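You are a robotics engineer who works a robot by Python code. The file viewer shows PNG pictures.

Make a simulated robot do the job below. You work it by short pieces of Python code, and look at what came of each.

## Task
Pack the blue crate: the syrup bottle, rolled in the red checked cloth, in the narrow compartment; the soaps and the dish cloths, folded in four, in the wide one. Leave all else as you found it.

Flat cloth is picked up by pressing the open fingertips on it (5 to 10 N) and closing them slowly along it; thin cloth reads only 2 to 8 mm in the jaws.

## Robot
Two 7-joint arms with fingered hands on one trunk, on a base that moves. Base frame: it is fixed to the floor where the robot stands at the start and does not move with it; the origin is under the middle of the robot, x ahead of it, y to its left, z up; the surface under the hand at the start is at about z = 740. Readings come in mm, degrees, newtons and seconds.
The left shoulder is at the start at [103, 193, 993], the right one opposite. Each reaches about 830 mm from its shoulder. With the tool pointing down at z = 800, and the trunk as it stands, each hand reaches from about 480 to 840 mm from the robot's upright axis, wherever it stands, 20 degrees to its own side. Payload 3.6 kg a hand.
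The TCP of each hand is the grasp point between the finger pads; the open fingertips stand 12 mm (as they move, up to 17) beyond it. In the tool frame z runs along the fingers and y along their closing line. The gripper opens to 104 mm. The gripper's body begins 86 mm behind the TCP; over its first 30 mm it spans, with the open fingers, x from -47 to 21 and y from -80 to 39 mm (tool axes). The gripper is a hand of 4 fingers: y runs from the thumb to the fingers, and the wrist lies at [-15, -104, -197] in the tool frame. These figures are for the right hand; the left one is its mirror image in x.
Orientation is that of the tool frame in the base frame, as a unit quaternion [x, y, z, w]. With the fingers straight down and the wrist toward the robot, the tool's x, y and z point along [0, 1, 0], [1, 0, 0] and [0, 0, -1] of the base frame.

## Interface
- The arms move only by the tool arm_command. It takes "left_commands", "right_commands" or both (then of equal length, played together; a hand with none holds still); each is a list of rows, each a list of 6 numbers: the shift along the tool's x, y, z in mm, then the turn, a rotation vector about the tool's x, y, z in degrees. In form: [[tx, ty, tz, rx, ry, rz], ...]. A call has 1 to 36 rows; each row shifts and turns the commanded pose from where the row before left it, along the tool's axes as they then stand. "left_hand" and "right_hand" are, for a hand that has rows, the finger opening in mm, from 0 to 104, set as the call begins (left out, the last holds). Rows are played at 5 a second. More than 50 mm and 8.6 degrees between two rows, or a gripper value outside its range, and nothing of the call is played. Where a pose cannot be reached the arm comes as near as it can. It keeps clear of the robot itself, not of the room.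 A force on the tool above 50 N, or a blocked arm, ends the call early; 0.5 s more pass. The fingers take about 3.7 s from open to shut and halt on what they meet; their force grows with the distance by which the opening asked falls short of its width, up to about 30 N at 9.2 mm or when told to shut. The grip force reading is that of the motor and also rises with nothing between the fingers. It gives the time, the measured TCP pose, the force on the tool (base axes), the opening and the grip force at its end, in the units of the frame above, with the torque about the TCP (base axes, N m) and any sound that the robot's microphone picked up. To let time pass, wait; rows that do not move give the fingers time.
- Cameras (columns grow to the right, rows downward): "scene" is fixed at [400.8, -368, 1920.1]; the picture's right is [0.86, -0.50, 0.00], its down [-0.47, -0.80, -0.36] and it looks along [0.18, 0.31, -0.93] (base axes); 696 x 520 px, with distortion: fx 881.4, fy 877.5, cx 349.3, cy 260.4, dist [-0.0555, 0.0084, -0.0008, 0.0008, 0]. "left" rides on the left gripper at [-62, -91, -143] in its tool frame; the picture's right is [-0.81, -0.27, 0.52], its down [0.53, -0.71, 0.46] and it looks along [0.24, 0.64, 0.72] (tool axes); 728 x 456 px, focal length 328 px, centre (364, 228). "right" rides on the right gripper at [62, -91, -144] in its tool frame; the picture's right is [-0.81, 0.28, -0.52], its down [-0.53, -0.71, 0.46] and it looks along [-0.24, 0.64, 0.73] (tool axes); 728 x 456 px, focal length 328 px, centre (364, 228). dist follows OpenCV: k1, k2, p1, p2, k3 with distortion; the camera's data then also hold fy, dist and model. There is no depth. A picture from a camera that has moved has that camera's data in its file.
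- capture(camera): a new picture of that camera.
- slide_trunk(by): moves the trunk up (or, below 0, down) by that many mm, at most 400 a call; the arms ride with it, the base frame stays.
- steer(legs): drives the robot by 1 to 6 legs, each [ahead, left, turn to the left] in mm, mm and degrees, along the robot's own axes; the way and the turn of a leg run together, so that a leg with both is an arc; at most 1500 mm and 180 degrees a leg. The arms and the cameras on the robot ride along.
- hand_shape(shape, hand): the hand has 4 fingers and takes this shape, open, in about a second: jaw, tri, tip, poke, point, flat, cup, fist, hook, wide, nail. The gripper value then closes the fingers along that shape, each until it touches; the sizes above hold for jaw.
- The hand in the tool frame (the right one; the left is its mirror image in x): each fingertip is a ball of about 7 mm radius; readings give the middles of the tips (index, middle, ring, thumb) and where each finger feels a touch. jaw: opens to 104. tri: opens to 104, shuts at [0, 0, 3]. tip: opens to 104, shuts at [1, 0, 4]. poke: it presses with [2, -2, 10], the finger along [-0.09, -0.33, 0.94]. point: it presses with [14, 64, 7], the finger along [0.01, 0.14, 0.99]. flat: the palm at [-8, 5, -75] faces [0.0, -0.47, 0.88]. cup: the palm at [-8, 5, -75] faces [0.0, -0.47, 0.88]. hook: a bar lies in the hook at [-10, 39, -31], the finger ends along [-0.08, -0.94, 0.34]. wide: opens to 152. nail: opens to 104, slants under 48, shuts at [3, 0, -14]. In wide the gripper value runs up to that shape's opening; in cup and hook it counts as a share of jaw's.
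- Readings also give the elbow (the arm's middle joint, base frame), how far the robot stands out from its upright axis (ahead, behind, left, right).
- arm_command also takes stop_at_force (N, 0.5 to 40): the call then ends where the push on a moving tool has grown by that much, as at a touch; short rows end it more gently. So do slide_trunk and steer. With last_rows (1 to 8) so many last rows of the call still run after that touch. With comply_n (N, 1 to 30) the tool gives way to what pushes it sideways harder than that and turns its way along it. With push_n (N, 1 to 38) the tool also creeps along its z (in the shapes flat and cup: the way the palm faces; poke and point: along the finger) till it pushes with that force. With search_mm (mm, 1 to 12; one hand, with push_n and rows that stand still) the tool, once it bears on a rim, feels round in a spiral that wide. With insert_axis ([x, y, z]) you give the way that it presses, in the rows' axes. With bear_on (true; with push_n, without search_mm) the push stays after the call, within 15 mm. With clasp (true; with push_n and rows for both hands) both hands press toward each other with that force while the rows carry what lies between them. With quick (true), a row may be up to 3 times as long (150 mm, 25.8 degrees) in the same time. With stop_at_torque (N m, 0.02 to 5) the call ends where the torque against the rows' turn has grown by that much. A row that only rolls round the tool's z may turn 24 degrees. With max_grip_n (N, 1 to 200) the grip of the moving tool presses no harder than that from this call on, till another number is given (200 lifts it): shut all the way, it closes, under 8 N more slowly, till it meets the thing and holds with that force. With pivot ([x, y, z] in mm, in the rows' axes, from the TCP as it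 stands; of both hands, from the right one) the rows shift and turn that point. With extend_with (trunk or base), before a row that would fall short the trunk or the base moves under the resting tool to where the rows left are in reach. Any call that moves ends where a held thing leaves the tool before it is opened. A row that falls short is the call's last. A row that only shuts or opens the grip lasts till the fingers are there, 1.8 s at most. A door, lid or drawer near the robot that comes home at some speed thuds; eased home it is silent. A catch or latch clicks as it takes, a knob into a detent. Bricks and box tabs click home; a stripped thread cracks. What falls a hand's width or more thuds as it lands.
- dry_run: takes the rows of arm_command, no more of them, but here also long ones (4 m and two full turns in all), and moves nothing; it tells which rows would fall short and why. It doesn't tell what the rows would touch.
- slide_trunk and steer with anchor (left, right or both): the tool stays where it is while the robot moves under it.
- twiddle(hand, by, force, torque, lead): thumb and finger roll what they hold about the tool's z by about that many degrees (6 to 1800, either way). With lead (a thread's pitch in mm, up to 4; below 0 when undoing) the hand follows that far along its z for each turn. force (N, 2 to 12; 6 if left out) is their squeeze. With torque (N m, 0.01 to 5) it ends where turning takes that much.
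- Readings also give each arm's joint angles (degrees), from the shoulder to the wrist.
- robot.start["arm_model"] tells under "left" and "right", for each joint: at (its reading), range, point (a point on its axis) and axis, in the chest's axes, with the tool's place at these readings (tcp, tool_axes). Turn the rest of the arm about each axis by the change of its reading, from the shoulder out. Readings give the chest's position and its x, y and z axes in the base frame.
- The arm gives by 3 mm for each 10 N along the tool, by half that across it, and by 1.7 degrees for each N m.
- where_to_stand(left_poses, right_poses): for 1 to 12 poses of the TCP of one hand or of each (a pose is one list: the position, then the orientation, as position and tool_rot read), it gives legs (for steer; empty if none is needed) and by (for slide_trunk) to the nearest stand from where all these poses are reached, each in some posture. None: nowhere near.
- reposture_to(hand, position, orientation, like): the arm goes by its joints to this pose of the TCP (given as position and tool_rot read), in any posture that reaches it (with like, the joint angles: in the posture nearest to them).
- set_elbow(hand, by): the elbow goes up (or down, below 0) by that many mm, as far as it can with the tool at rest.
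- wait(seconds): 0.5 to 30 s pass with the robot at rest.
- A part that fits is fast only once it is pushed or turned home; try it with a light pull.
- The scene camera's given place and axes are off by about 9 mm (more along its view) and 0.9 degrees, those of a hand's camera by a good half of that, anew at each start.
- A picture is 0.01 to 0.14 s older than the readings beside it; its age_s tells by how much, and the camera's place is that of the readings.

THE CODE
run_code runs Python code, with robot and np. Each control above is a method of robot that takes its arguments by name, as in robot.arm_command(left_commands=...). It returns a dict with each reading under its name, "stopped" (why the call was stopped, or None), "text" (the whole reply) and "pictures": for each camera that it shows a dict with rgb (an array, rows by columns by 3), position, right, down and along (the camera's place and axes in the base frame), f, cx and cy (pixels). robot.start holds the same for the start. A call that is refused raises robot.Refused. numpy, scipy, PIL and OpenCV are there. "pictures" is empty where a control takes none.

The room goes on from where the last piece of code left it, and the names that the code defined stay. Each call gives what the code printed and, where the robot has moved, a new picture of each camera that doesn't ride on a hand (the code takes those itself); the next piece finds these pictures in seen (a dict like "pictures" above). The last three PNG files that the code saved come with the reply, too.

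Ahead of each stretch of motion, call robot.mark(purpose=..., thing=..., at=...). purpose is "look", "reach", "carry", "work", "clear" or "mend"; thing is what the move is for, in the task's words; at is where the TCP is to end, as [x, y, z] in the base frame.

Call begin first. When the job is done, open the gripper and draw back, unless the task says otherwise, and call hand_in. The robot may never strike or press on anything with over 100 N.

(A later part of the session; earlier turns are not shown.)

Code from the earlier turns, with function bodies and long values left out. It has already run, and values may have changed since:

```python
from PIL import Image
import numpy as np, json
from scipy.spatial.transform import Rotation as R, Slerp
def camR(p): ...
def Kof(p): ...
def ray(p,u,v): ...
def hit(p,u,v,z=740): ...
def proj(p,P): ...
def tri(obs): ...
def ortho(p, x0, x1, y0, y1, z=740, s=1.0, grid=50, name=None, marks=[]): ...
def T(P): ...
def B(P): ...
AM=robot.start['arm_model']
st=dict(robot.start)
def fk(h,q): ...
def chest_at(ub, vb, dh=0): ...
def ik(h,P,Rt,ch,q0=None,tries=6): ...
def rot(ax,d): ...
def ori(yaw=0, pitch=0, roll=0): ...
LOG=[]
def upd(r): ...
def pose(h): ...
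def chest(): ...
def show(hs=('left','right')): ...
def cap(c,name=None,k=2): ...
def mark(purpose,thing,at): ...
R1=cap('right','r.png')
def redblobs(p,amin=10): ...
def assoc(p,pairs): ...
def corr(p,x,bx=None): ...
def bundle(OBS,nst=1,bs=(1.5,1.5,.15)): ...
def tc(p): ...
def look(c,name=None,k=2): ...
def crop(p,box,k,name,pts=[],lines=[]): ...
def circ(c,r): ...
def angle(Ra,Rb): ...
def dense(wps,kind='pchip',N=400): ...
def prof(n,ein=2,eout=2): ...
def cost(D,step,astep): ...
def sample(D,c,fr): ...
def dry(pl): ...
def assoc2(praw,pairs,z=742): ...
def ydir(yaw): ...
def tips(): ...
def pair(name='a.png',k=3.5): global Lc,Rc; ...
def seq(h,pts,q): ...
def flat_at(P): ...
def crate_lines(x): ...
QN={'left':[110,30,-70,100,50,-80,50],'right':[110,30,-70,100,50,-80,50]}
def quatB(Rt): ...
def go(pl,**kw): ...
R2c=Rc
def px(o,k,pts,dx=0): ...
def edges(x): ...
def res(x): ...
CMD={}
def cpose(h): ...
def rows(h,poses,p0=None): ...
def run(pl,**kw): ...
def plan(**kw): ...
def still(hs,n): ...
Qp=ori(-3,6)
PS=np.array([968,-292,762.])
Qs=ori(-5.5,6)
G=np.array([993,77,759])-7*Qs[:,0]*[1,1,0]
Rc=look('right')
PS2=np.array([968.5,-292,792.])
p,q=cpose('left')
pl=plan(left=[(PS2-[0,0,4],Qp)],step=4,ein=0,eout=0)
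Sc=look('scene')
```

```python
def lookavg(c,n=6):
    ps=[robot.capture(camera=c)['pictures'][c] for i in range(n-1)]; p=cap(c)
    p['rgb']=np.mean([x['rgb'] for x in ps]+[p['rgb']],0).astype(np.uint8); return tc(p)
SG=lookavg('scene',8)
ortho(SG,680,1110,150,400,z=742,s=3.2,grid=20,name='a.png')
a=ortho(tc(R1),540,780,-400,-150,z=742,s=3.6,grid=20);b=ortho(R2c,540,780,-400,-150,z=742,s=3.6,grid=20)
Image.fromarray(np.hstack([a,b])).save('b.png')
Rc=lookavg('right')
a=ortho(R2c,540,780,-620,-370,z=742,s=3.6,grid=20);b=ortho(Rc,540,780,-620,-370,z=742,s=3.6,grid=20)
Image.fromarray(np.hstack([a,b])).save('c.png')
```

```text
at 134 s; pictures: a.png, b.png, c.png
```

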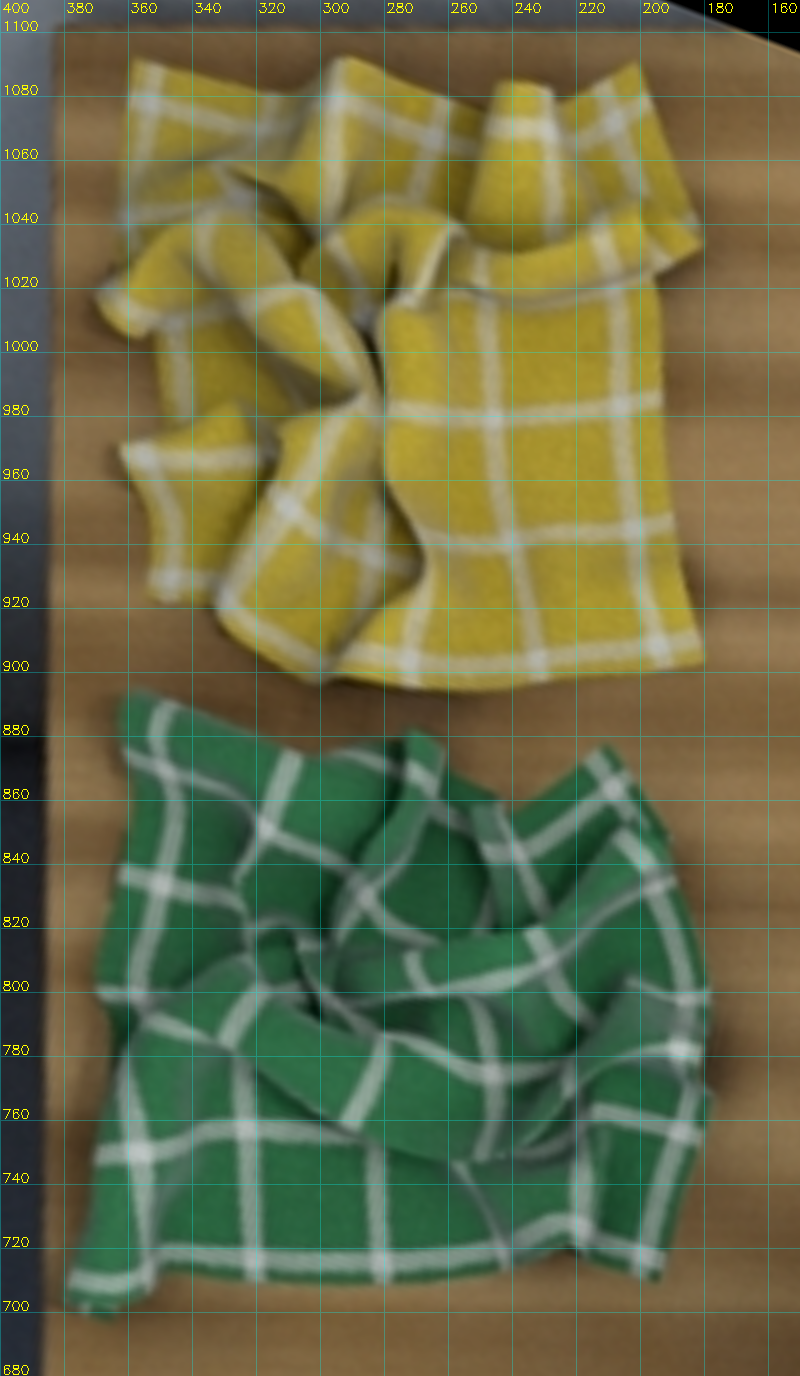

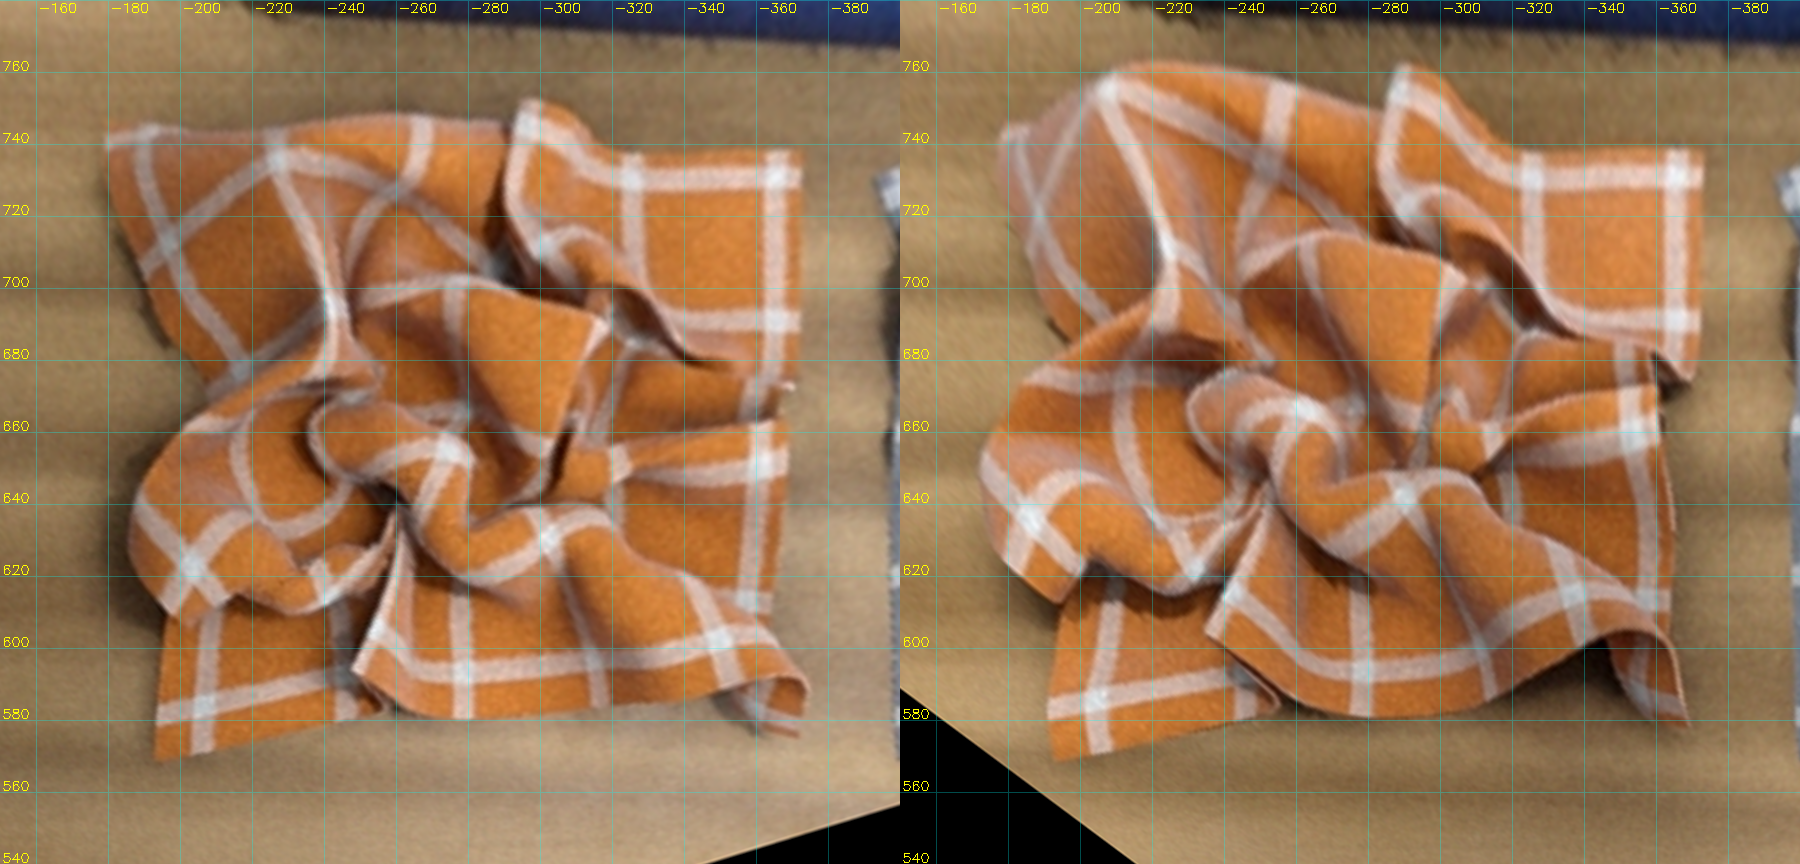

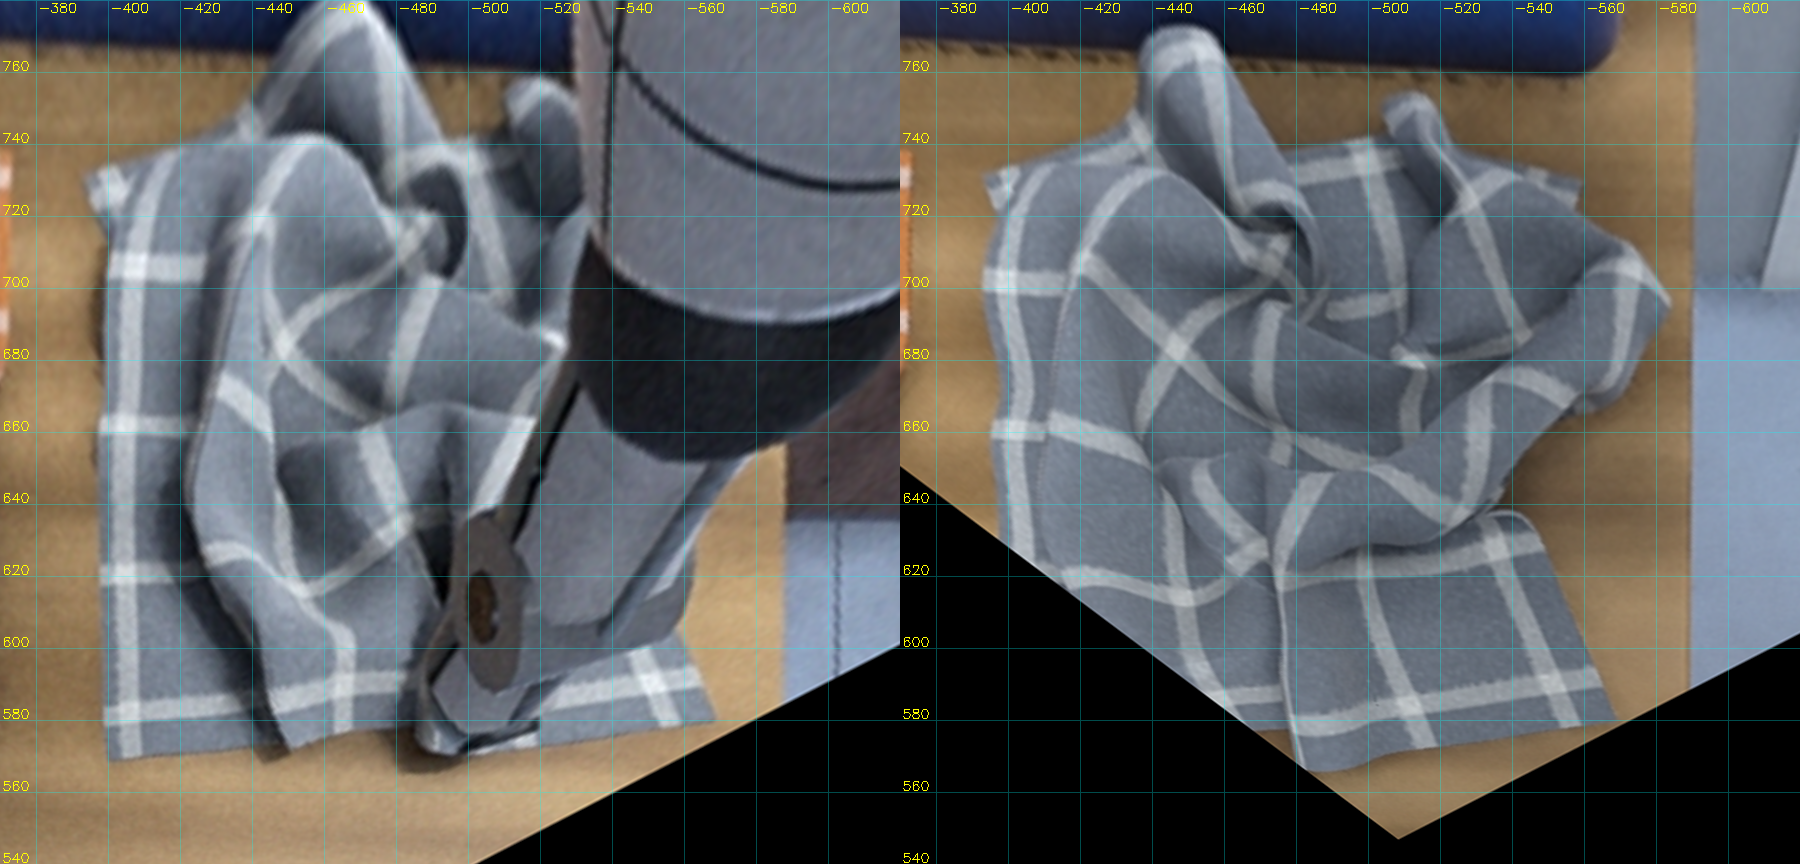

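```python
for ub,vb in ((265,30),(280,30)):
    ch=chest_at(ub,vb); print('stand',ub,vb)
    for n,h,P,Rt in [('gR','right',[742,222,760],ori(45,20)),('gR2','right',[722,140,752],ori(45)),('gL','left',[735,335,752],ori(-45)),('yR','right',[932,212,760],ori(45,20)),('yR2','right',[905,150,752],ori(45)),('yL','left',[950,320,752],ori(-45)),
       ('hangR','right',[740,-85,980],ori(45)),('hangL','left',[740,85,980],ori(-45)),('mid','right',[790,0,752],ori(90)),('crate','right',[1015,-400,765],ori(-3,10)),('crate0','right',[930,-400,890],ori(-3,0))]:
        print(n,*ik(h,P,Rt,ch,QN[h]))
pl=plan(right=[([670,-350,925],ori(25,10)),([694,-56,860],ori(45,18)),([716,16,760],ori(45,20))],step=45)
dry(pl)
q0=np.array(st['right_joint angles']); ch=chest()
e,q1,el=ik('right',[694,-56,860],ori(45,18),ch,[115,15,-85,110,50,-70,50]); print(e,q1,el)
for s in np.linspace(0,1,7):
    p,_,pts=fk('right',q0+(q1-q0)*s); print('   ',ch[0]+ch[1]@p,ch[0]+ch[1]@pts[3])
```

```text
stand 265 30
gR 0.0 [100.2  10.1 -80.1 113.   20.2 -68.8  55.5] [ 645.8 -188.9  850.4]
gR2 0.0 [114.2  18.2 -84.5 116.4  48.9 -74.1  54.3] [ 664.8 -232.5  921.1]
gL 0.0 [ 45.5  79.6  -8.6 116.8  92.2 -58.3 -20.2] [404.  528.7 936.5]
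yR 0.0 [107.9   3.8 -73.6  69.4  44.9 -42.   24.7] [ 664.3 -155.5  891.5]
yR2 0.0 [113.7   6.1 -74.5  69.   61.4 -61.6  16.6] [ 673.  -168.   921.7]
yL 0.0 [105.   42.7 -50.6  58.8  86.  -70.3 -39.2] [599.9 417.5 913.1]
hangR 0.0 [132.2  52.1 -56.8 118.   95.2 -86.5  23.5] [ 577.4 -393.6 1023.4]
hangL 0.0 [133.   41.4 -58.1 117.   89.8 -88.   32. ] [ 616.1  410.5 1028.9]
mid 0.0 [106.7  35.9 -67.7  96.6  94.6 -70.1 -36.1] [ 621.6 -323.7  904.2]
crate 0.0 [103.2  44.  -43.3  50.4  58.4 -52.1  -0.8] [ 592.6 -365.   911. ]
crate0 0.0 [120.1  57.8 -56.5  68.9  69.4 -76.3   9.3] [ 555.2 -413.6  982.2]
stand 280 30
gR 0.0 [100.9  10.  -82.  115.6  19.1 -70.7  58.4] [ 662.2 -188.4  853.1]
gR2 0.0 [114.8  18.1 -85.7 119.2  48.1 -75.1  57.4] [ 680.5 -232.   923.6]
gL 0.0 [ 65.2  90.8 -36.  119.7  98.8 -46.5 -21.2] [409.8 534.8 992. ]
yR 0.0 [106.8   5.2 -73.5  74.3  41.8 -44.2  28.2] [ 677.4 -163.3  885.7]
yR2 0.0 [113.6   7.9 -75.6  74.1  60.3 -62.4  20.4] [ 687.4 -177.7  920.6]
yL 0.0 [103.3  46.2 -51.4  65.   87.  -69.4 -36.2] [601.2 432.  911.1]
hangR 0.0 [131.3  52.8 -54.6 121.   95.8 -87.6  25.7] [ 589.3 -396.7 1020.8]
hangL 0.0 [134.2  42.6 -58.5 120.   91.1 -87.6  34.4] [ 626.4  415.6 1033.5]
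mid 0.0 [106.1  37.6 -68.  100.6  93.9 -69.3 -33.6] [ 631.3 -331.3  903.4]
crate 0.0 [100.5  47.9 -44.   57.4  58.7 -52.6   3.2] [ 591.2 -380.4  907. ]
crate0 0.0 [117.4  60.4 -53.7  73.8  69.2 -77.6  11. ] [ 557.6 -422.2  976.9]
DRY 18 right hand would fall short: row 10, 11, 12, 13, 14, 15, 16, 17, 18 (row 10: the arm would meet the other arm; short by 31.0 mm and 3.0 degrees; the last pose is in reach with the trunk moved by 50.0 mm; with extend_with the robot looks for a place from which the rows are in reach)
right fingertips at the last pose, as now bent (base frame): [[732.0, -165.0, 774.0], [740.0, -180.0, 774.0], [747.0, -195.0, 777.0], [646.0, -218.0, 738.0]]
0.0 [118.   21.6 -76.7 128.3  40.9 -74.7  61.2] [ 636.9 -458.3  950.1]
    [ 654.2 -605.9  930.2] [ 295.4 -671.4  928.8]
    [ 680.3 -574.   867.8] [ 316.4 -654.5  869.9]
    [ 724.1 -490.1  831.1] [ 369.  -628.1  822.7]
    [ 761.2 -368.3  832.5] [ 443.9 -592.6  803.1]
    [ 765.7 -235.1  858.1] [ 524.7 -550.3  819.7]
    [ 733.9 -121.7  875.4] [ 593.7 -504.4  871.7]
    [694. -56. 860.] [ 636.9 -458.3  950.1]
at 134 s; pictures: scene
```

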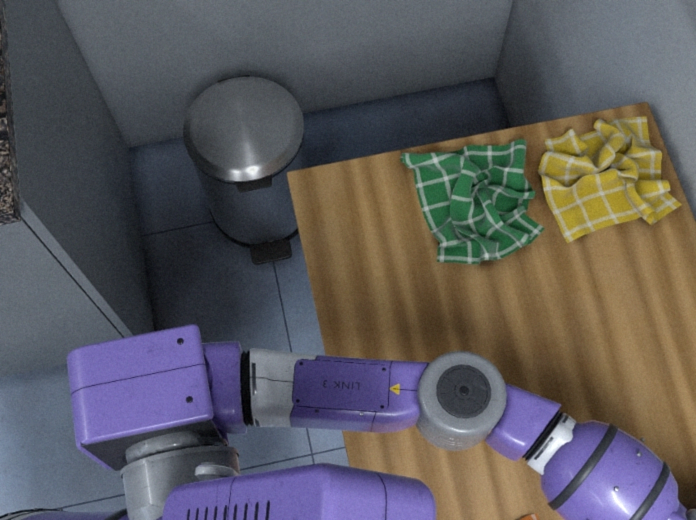

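```python
mark('clear','white soap',[968,-280,860])
r=run(still(['left'],1),lh=66,quiet=True)
p,q=cpose('left')
mark('reach','green dish cloth',[700,170,860])
pl=plan(left=[(p+[0,0,30],q),([960,-265,858],q),([850,-60,875],ori(-20,4)),([700,170,860],ori(-45,0))],step=42,ein=2,eout=2)
r=go(pl,max_grip_n=200)
Rc=look('right');crop(Rc,(0,0,400,300),3,'r.png')
r=upd(robot.steer(legs=[[33,206,0]])); CMD.clear(); show()
Lc=lookavg('left',3); crop(Lc,(0,0,728,456),2,'l.png'); Lg=Lc
```

```text
>> left_mean force: [0.06, 0.29, -0.12] | right_mean force: [0.54, -0.18, 0.12] | left joints allow a turn about the tool's z of: [50.0, -20.0]
>> left joints allow a turn about the tool's z of: [160.0, -180.0]
t 139.2 stopped None base [172.5, -239.5, -17.3] chest [ 325.3 -176.  1008.7]
  left [697.9 169.2 860.7] z [   0.   -0. -100.] y [ 71. -70.   0.] F [0. 0. 0.] open 65.9 grip 0.0 q [121.9  92.2 -72.4 112.7 110.  -66.3 -25.5] elb [ 359.4  329.5 1003. ]
t 141.5 stopped None base [270.7, -51.0, -17.2] chest [ 359.1   30.2 1008.6]
  left [732.3 374.6 859.9] z [   0.   -0. -100.] y [ 71. -70.   0.] F [-0.1 -0.   0. ] open 65.9 grip 0.0 q [121.9  92.1 -72.4 112.8 109.8 -66.3 -25.2] elb [ 393.9  534.5 1003. ]
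  right [ 688.  -399.6  930.3] z [ 17.   3. -99.] y [97. 17. 17.] F [ 0.7  0.2 -0.2] open 91.6 grip 0.1 q [ -0.1  70.1  75.  120.7  90.6 -81.    3.4] elb [ 328.7 -466.4  929. ]
at 141 s; pictures: scene, r.png, l.png
```

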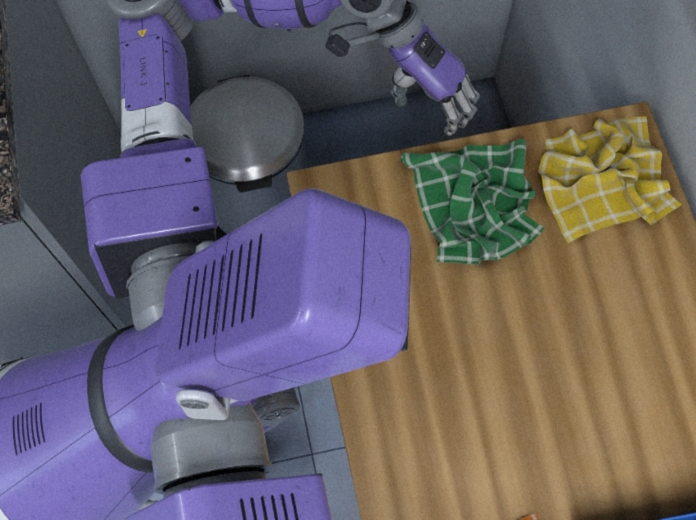

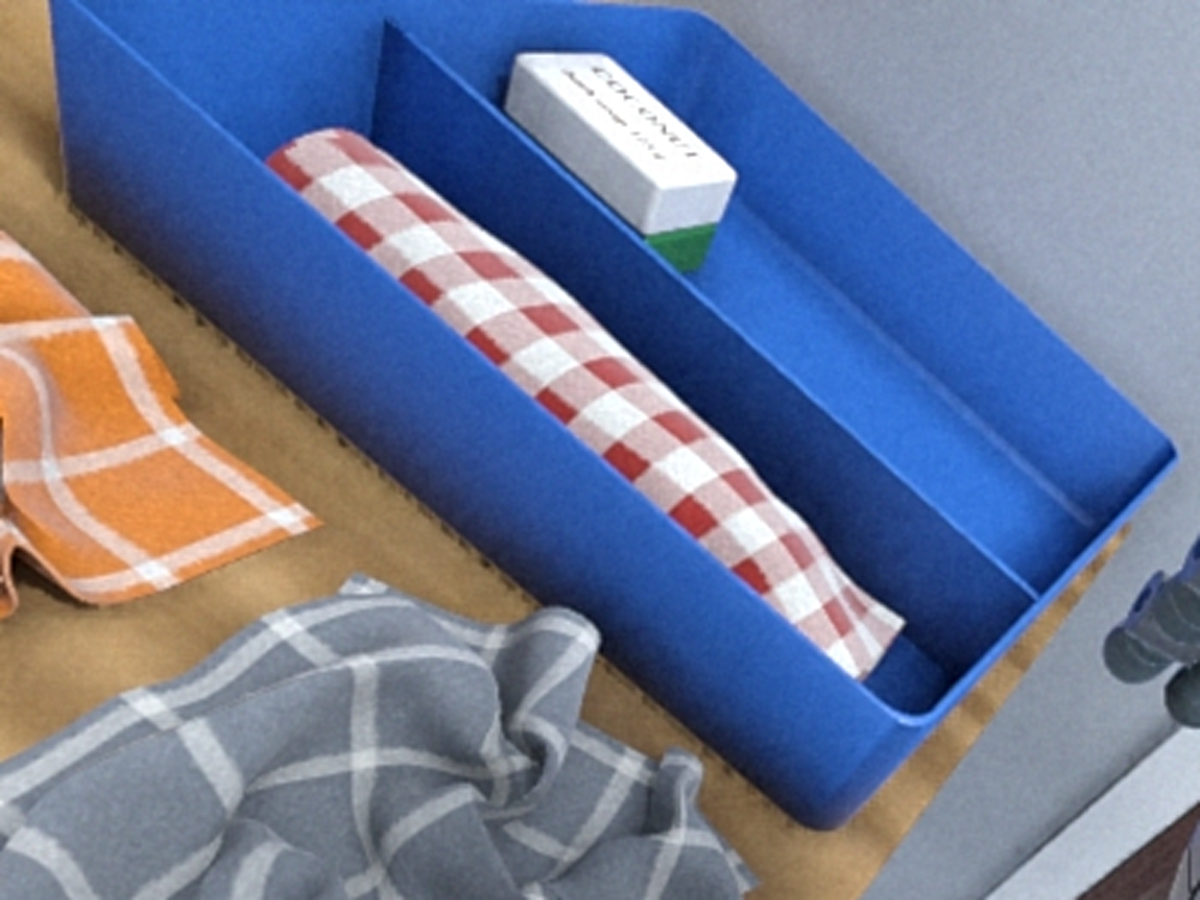

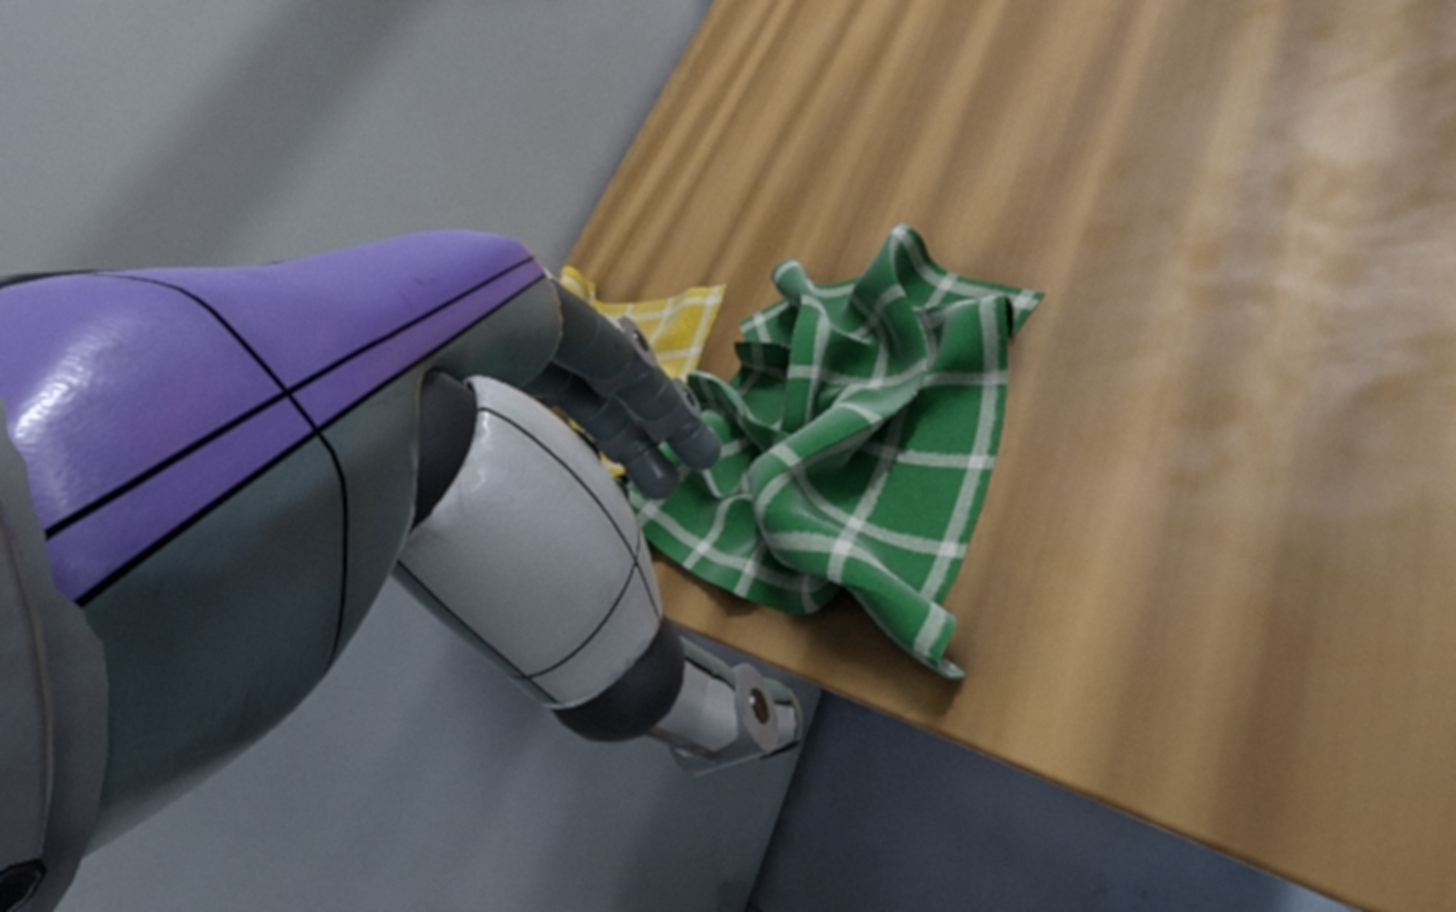

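```python
print(tri([(Lg,1044/2,292/2),(SG,*proj(SG,[711,194,742])[0])]))
def thumb_c(h,o): return np.array([3.3 if h=='right' else -3.5,-(o/2+11.5),11.5])
def at_thumb(h,xy,yaw,pitch,o,z=741.5):
    Q=ori(yaw,pitch); return (np.array([xy[0],xy[1],z])-Q@thumb_c(h,o),Q)
OP=44
A=at_thumb('right',(723,199),40,27,OP,749)
pl=plan(right=[([690,-200,925],ori(22,14)),([725,100,860],ori(36,24)),(A[0]+[-3,-12,35],A[1]),A],step=45,ein=2,eout=3)
mark('reach','green dish cloth',A[0])
r=go(pl,rh=OP,max_grip_n=200)
Lc=look('left');Rc=look('right')
Image.fromarray(np.hstack([crop(Lc,(330,60,600,360),3.5,None),crop(Rc,(230,120,470,420),3.5,None,pts=[[723,199,741]])])).save('a.png')
```

```text
(array([710.7, 194.7, 739.5]), [array([-1., -0.]), array([-0.5,  0.2])])
Traceback (most recent call last):
  File "code59", line 10, in <module>
    r=go(pl,rh=OP,max_grip_n=200)
  File "code38", line 5, in go
    if 'every row is in reach' not in r['text']: raise RuntimeError(r['text'])
                                                 ^^^^^^^^^^^^^^^^^^^^^^^^^^^^^
RuntimeError: right hand would fall short: row 6, 7, 8, 9, 10, 11, 12, 13, 14, 15, 16, 17 (row 6: joint 4 at its end (1 is at the shoulder); short by 33.0 mm and 2.0 degrees; another posture of the arm reaches the last pose; with extend_with the robot looks for a place from which the rows are in reach)
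right fingertips at the last pose, as now bent (base frame): [[815.0, 10.0, 795.0], [822.0, -5.0, 795.0], [827.0, -22.0, 798.0], [729.0, -33.0, 748.0]]
at 141 s; pictures: scene
```

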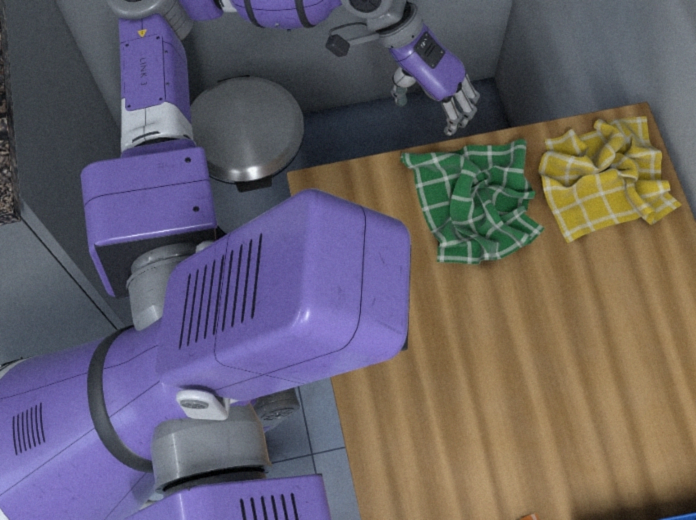

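```python
def tryplans(cands):
    for pl in cands:
        r=robot.dry_run(**{h+'_commands':rows(h,v) for h,v in pl.items()})
        print(r['text'].split('\n')[0][:260])
        if 'every row is in reach' in r['text']: return pl
    raise RuntimeError('no plan')
pl=tryplans([plan(right=[(w1,ori(25,10)),([770,60,850],ori(38,20)),(A[0]+[0,-12,35],A[1]),A],step=42,ein=2,eout=3) for w1 in ([770,-200,900],[800,-220,890],[830,-230,880])])
r=run(pl,rh=OP,max_grip_n=200)
Lc=look('left');Rc=look('right')
Image.fromarray(np.hstack([crop(Lc,(330,60,600,360),3.5,None),crop(Rc,(230,120,470,420),3.5,None,pts=[[723,199,741]])])).save('a.png')
```

```text
every row is in reach
>> right joints allow a turn about the tool's z of: [70.0, -230.0] | the right forearm leant on something, up to 93 N | hardest press of base, trunk or arm so far: 52 N | stops so far: 1 | stopped in row 18 (right hand): the arm was blocked (forearm on something outside); the commanded pose is now the measured one
t 147.4 stopped stopped in row 18 (right hand): the arm was blocked (forearm on something outside); the commanded pose is now the measured one base [269.7, -51.3, -17.0] chest [ 358.7   28.3 1009.2]
  right [753.8 168.9 826.7] z [ 35.  27. -90.] y [69. 57. 44.] F [ 0.9  0.3 -0.1] open 44.1 grip 0.0 q [ 89.9  12.3 -64.  125.5  14.9 -80.8  45.6] elb [ 624.6 -206.4  815. ]
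at 147 s; hardest press of base, trunk or arm so far: 52 N; pictures: scene, a.png
```

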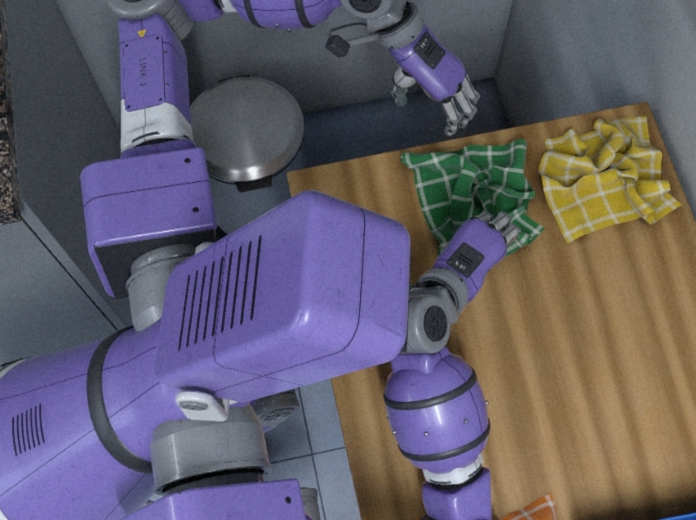

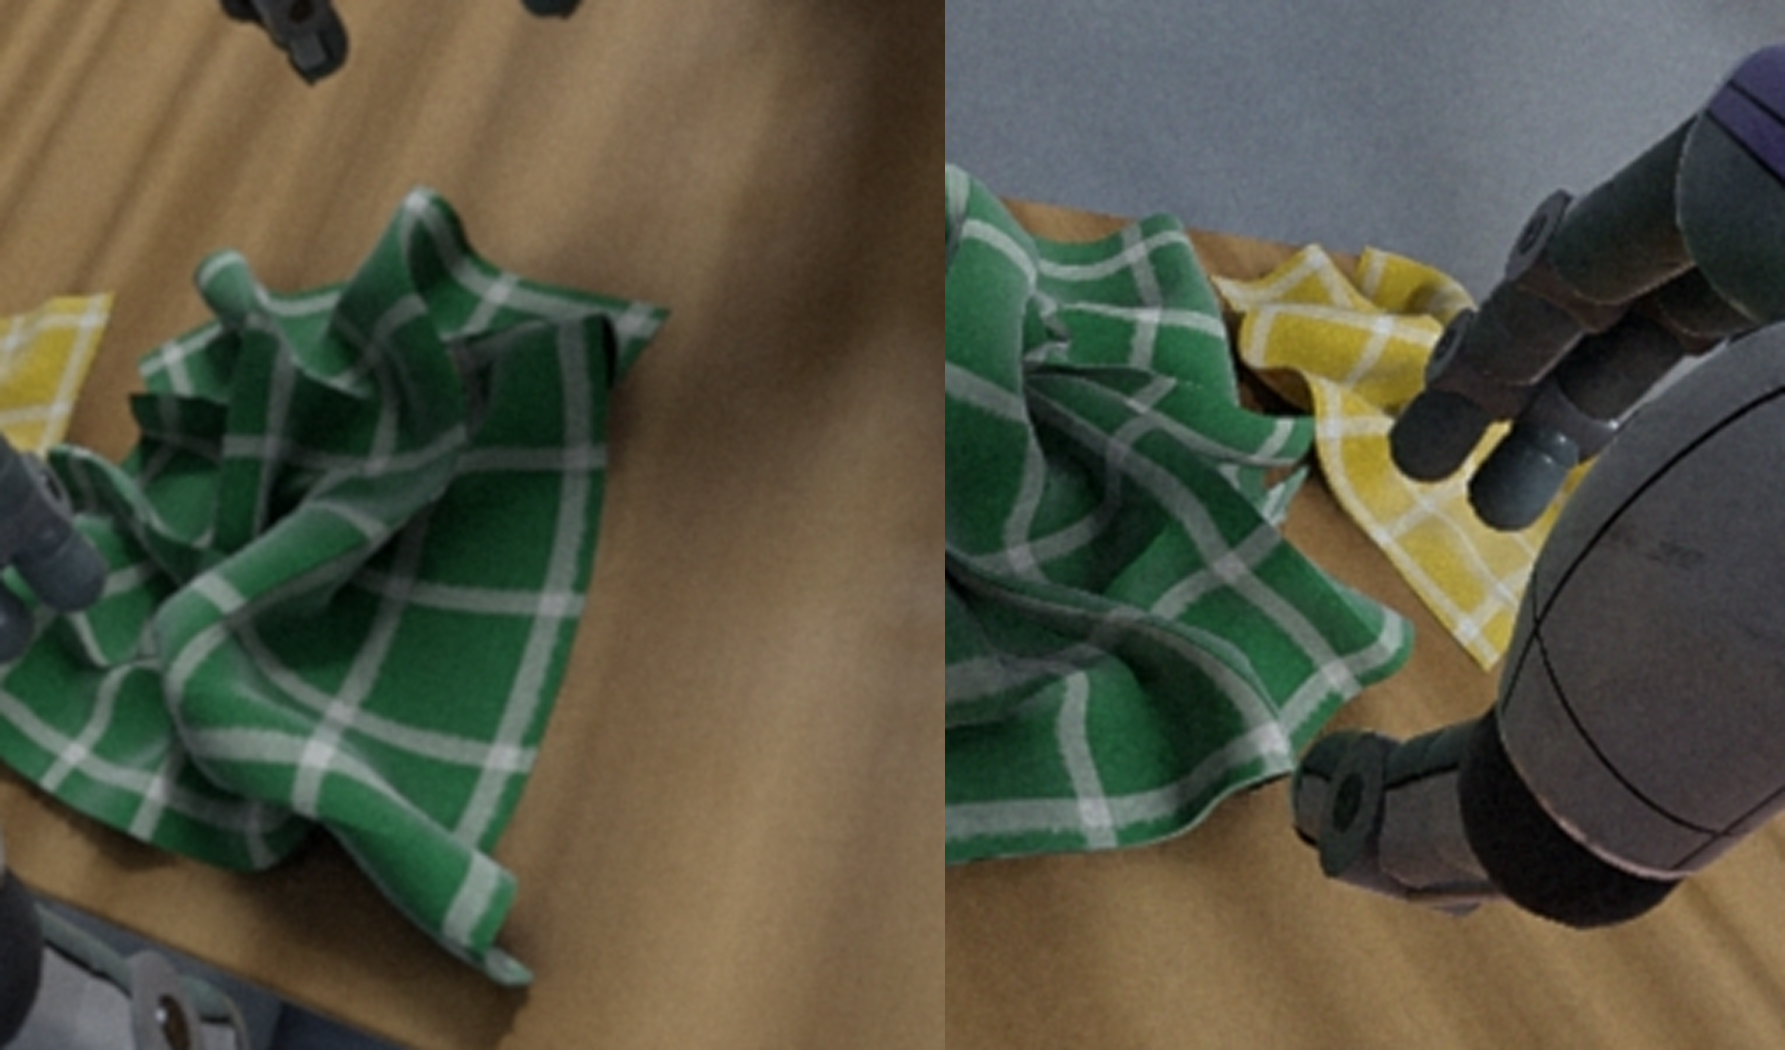

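```python
print(r['text'])
badpl=pl; qstart=np.array(LOG[-2]['right_joint angles']); 
CMD.clear()
mark('mend','green dish cloth',pose('right')[0])
r=upd(robot.set_elbow(hand='right',by=190)); show(['right'])
def jac(h,q):
    m=AM[h]; Rm=np.eye(3); t=np.zeros(3); ax=[];pt=[]
    for i in range(7):
        a=np.array(m['axis'][i]);a=a/np.linalg.norm(a);p=np.array(m['point'][i])
        ax.append(Rm@a);pt.append(Rm@p+t)
        Ri=R.from_rotvec(a*np.radians(q[i]-m['at'][i])).as_matrix()
        t=Rm@(p-Ri@p)+t; Rm=Rm@Ri
    P=Rm@np.array(m['tcp'])+t
    return P,Rm@np.array(m['tool_axes']).T,np.array([np.r_[np.cross(a,P-p),200*a] for a,p in zip(ax,pt)]).T,np.array(pt)
def forecast(h,poses,q=None,ch=None,W=np.ones(7),kn=0.0):
    q=np.array(st[h+'_joint angles'] if q is None else q,float); ch=ch or chest(); out=[]
    lo,hi=np.array(AM[h]['range']).T
    for P,Q in poses:
        Pc=ch[1].T@(P-ch[0]); Rc=ch[1].T@Q
        for it in range(12):
            p,r_,J,pt=jac(h,q); e=np.r_[Pc-p,200*R.from_matrix(Rc@r_.T).as_rotvec()]
            if np.linalg.norm(e)<0.05: break
            e=e*min(1,12/np.linalg.norm(e))
            Jw=J*W; q=q+np.degrees(W*(Jw.T@np.linalg.solve(Jw@Jw.T+4*np.eye(6),e)))
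        p,r_,J,pt=jac(h,q)
        out.append((q.copy(),ch[0]+ch[1]@pt[3],ch[0]+ch[1]@pt[5]))
    return out
for x in forecast('right',badpl['right'],qstart)[::2]: print(*x)
```

```text
time: 147.4
left_position: [809.1, 141.9, 860.9]
left_tool_rot: [0.97, 0.244, 0.0, 0.001]
left_wrist_force: [0.0, -0.1, 0.0]
left_ft_torque: [0.01, 0.0, 0.0]
left_opening: 65.9
left_grip_force: 0.1
left_shape: jaw
left_fingertips: [[-6.4, 40.5, 4.2], [11.1, 40.6, 4.0], [27.2, 41.2, -1.2], [-0.1, -41.6, 2.7]]
left_joint angles: [121.9, 92.1, -72.4, 112.8, 109.8, -66.3, -25.1]
left_elbow: [533.0, 395.0, 1004.0]
right_position: [770.2, -58.9, 826.7]
right_tool_rot: [0.542, 0.81, 0.183, 0.13]
right_wrist_force: [0.9, 0.0, -0.1]
right_ft_torque: [0.01, 0.08, 0.04]
right_opening: 44.1
right_grip_force: 0.0
right_shape: jaw
right_fingertips: [[5.9, 28.2, 3.5], [-11.4, 30.1, 4.0], [-28.2, 29.8, 0.9], [0.5, -29.7, 3.2]]
right_joint angles: [89.9, 12.3, -64.0, 125.5, 14.9, -80.8, 45.6]
right_elbow: [537.0, -380.0, 815.0]
right joints allow a turn about the tool's z of: [70.0, -230.0]
the right forearm leant on something, up to 93 N
trunk travel left (down, up): [-225.0, 312.0]
robot x, y, heading: [269.7, -51.3, -17.0]
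stands out: [540.0, 300.0, 570.0, 310.0]
chest position: [351.3, -77.8, 1009.2]
chest axes: [[0.7513, -0.2341, -0.6171], [0.2975, 0.9547, 0.0], [0.5891, -0.1836, 0.7869]]
hardest press of base, trunk or arm so far: 52 N
stops so far: 1
stopped in row 18 (right hand): the arm was blocked (forearm on something outside); the commanded pose is now the measured one
t 149.1 stopped None base [269.6, -51.3, -17.0] chest [ 358.7   28.1 1008.8]
  right [753.7 168.5 826.9] z [ 35.  27. -90.] y [69. 57. 44.] F [ 0.7 -0.1 -0.1] open 44.1 grip 0.0 q [ 130.7   18.  -100.1  125.5   22.1  -66.8   87.7] elb [ 678.6 -235.9 1005. ]
[ -0.4  71.7  73.5 121.8  90.4 -79.2   5.2] [ 333.4 -469.3  935.3] [ 563.9 -428.3 1105.5]
[ -2.2  80.1  67.1 124.5  89.6 -70.3  11.6] [ 362.4 -476.5  968.1] [ 603.  -381.5 1097.9]
[ -5.7  92.2  61.8 126.8  86.9 -59.1  20.8] [ 407.3 -475.6 1013.8] [ 640.2 -319.7 1086.2]
[ -9.6 104.   59.9 131.1  79.9 -50.7  34.4] [ 455.3 -461.7 1052.7] [ 653.  -251.2 1071.4]
[-15.2 116.3  61.  134.6  66.7 -44.9  52.4] [ 509.6 -433.7 1081.4] [ 653.6 -184.4 1051.3]
[-23.9 129.5  65.7 135.1  49.7 -45.3  71.2] [ 571.1 -389.5 1088.6] [ 651.7 -118.6 1026.4]
[-33.1 143.6  70.7 132.   35.9 -51.3  84.1] [ 628.5 -329.2 1073.6] [648.4 -50.5 998.2]
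[-40.4 158.   73.7 128.   25.4 -60.4  92.9] [ 668.1 -257.2 1048.3] [629.3  18.7 970. ]
[-46.9 170.   73.  121.3  17.5 -66.1  97.2] [ 684.8 -193.1 1014.9] [613.7  75.  932.1]
[-50.8 172.1  70.6 118.4  12.9 -66.   98.4] [ 686.1 -182.   992.9] [613.7  83.3 902.8]
at 149 s; hardest press of base, trunk or arm so far: 52 N; pictures: scene
```

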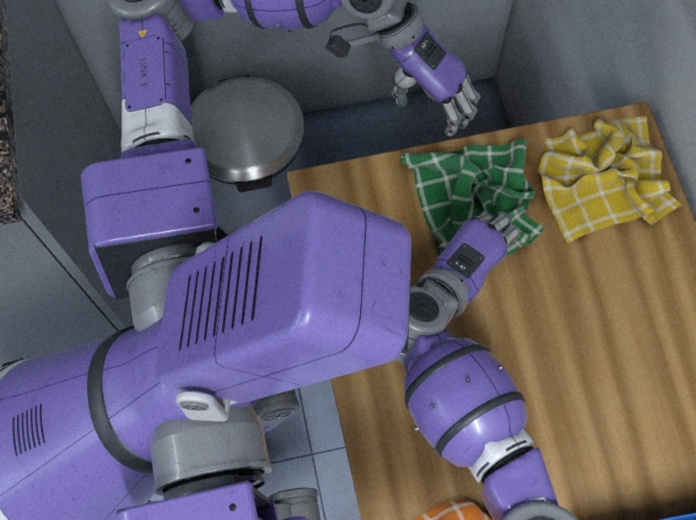

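```python
def check(pl,zmin=890):
    info={}
    for h,v in pl.items():
        F=forecast(h,v); lo,hi=np.array(AM[h]['range']).T
        Qs=np.array([f[0] for f in F]); mg=np.minimum(Qs-lo,hi-Qs).min(0); E=np.array([f[1] for f in F])
        info[h]=F[-1]
        if mg.min()<3 or E[:,2].min()<zmin or (Qs[:,1].max()>100):
            raise RuntimeError(f'{h} forecast: margins {mg} elbow zmin {E[:,2].min():.0f} j2max {Qs[:,1].max():.0f} end {F[-1]}')
    return info
def go(pl,zmin=890,force=False,**kw):
    info={} if force else check(pl,zmin)
    r=robot.dry_run(**{h+'_commands':rows(h,v) for h,v in pl.items()})
    if 'every row is in reach' not in r['text']: raise RuntimeError(r['text'])
    r=run(pl,**kw)
    for h,f in info.items(): print('   forecast',h,f[0],f[1])
    return r
Sc=look('scene')
pl=plan(right=[(A[0]+[0,-8,30],A[1]),A],step=20,ein=1,eout=2)
mark('reach','green dish cloth',A[0])
r=go(pl)
Lc=look('left');Rc=look('right')
Image.fromarray(np.hstack([crop(Lc,(330,60,600,360),3.5,None,pts=[[711,194,741]]),crop(Rc,(230,120,470,420),3.5,None,pts=[[723,199,741],[711,194,741]])])).save('a.png')
```

```text
>> right joints allow a turn about the tool's z of: [100.0, -190.0] | hardest press of base, trunk or arm so far: 52 N | stops so far: 1
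t 150.7 stopped None base [269.6, -51.3, -17.0] chest [ 358.5   28.2 1009.1]
  right [743.8 212.4 774. ] z [ 35.  29. -89.] y [68. 58. 45.] F [ 0.9 -0.1  0.3] open 44.1 grip 0.0 q [ 122.9    9.7 -104.   118.3   12.3  -67.5   90.9] elb [ 683.6 -190.5  961. ]
   forecast right [ 123.1    9.7 -104.2  118.4   12.2  -67.5   91.3] [ 683.6 -191.2  962.1]
at 151 s; hardest press of base, trunk or arm so far: 52 N; pictures: scene, a.png
```

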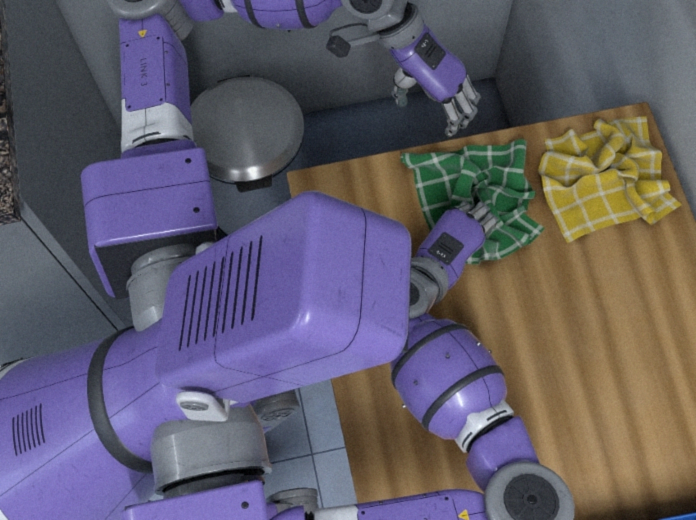

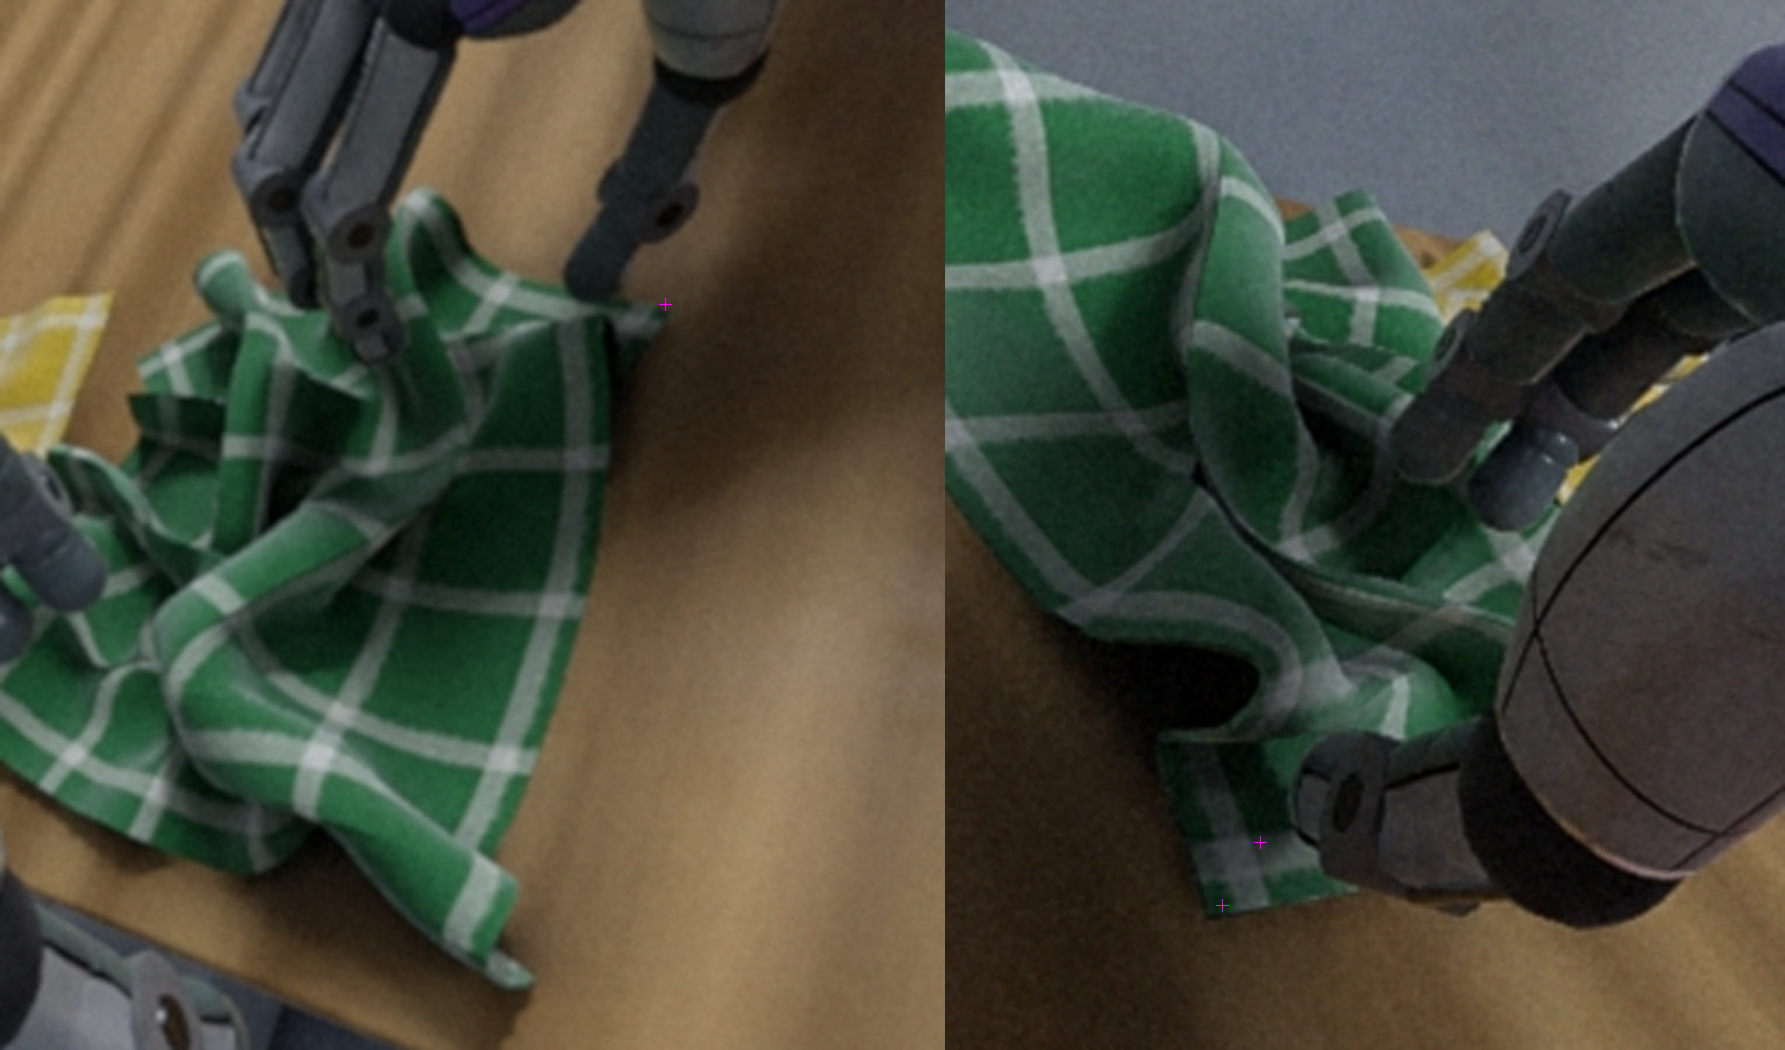

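```python
fr=prof(9,2,2)[0]
a0=np.array([723,199.]);a1=np.array([712,115.])
ps=[at_thumb('right',a0,40,27,OP,743)]*3+[at_thumb('right',a0+(a1-a0)*f,40+5*f,27-13*f,OP,743) for f in fr]
mark('work','green dish cloth',ps[-1][0])
r=go({'right':ps},push_n=4); tips()
Lc=look('left');Rc=look('right');Sc=look('scene')
crop(Lc,(250,0,650,400),2.5,'l.png');crop(Rc,(0,0,480,420),2.5,'r.png')
```

```text
>> right joints allow a turn about the tool's z of: [110.0, -270.0] | hardest press of base, trunk or arm so far: 52 N | stops so far: 1
t 153.6 stopped None base [269.6, -51.3, -17.0] chest [ 357.9   28.3 1009.2]
  right [737.9 137.8 760.5] z [ 17.  17. -97.] y [68. 69. 24.] F [ 1.   3.5 12.9] open 45.2 grip 0.1 q [ 129.3   22.3 -105.5  123.5   31.1  -55.6   78.5] elb [ 672.  -258.8  995. ]
   forecast right [ 131.1   22.5 -107.   124.7   30.8  -55.6   80.7] [ 671.5 -260.  1004.2]
[[-6.4, 40.5, 4.2], [11.1, 40.6, 4.0], [27.2, 41.2, -1.2], [-0.1, -41.6, 2.7]] [[5.9, 28.2, 3.5], [-11.4, 30.1, 4.0], [-28.2, 29.8, 0.9], [-0.6, -31.0, 3.0]]
at 154 s; hardest press of base, trunk or arm so far: 52 N; pictures: scene, l.png, r.png
```

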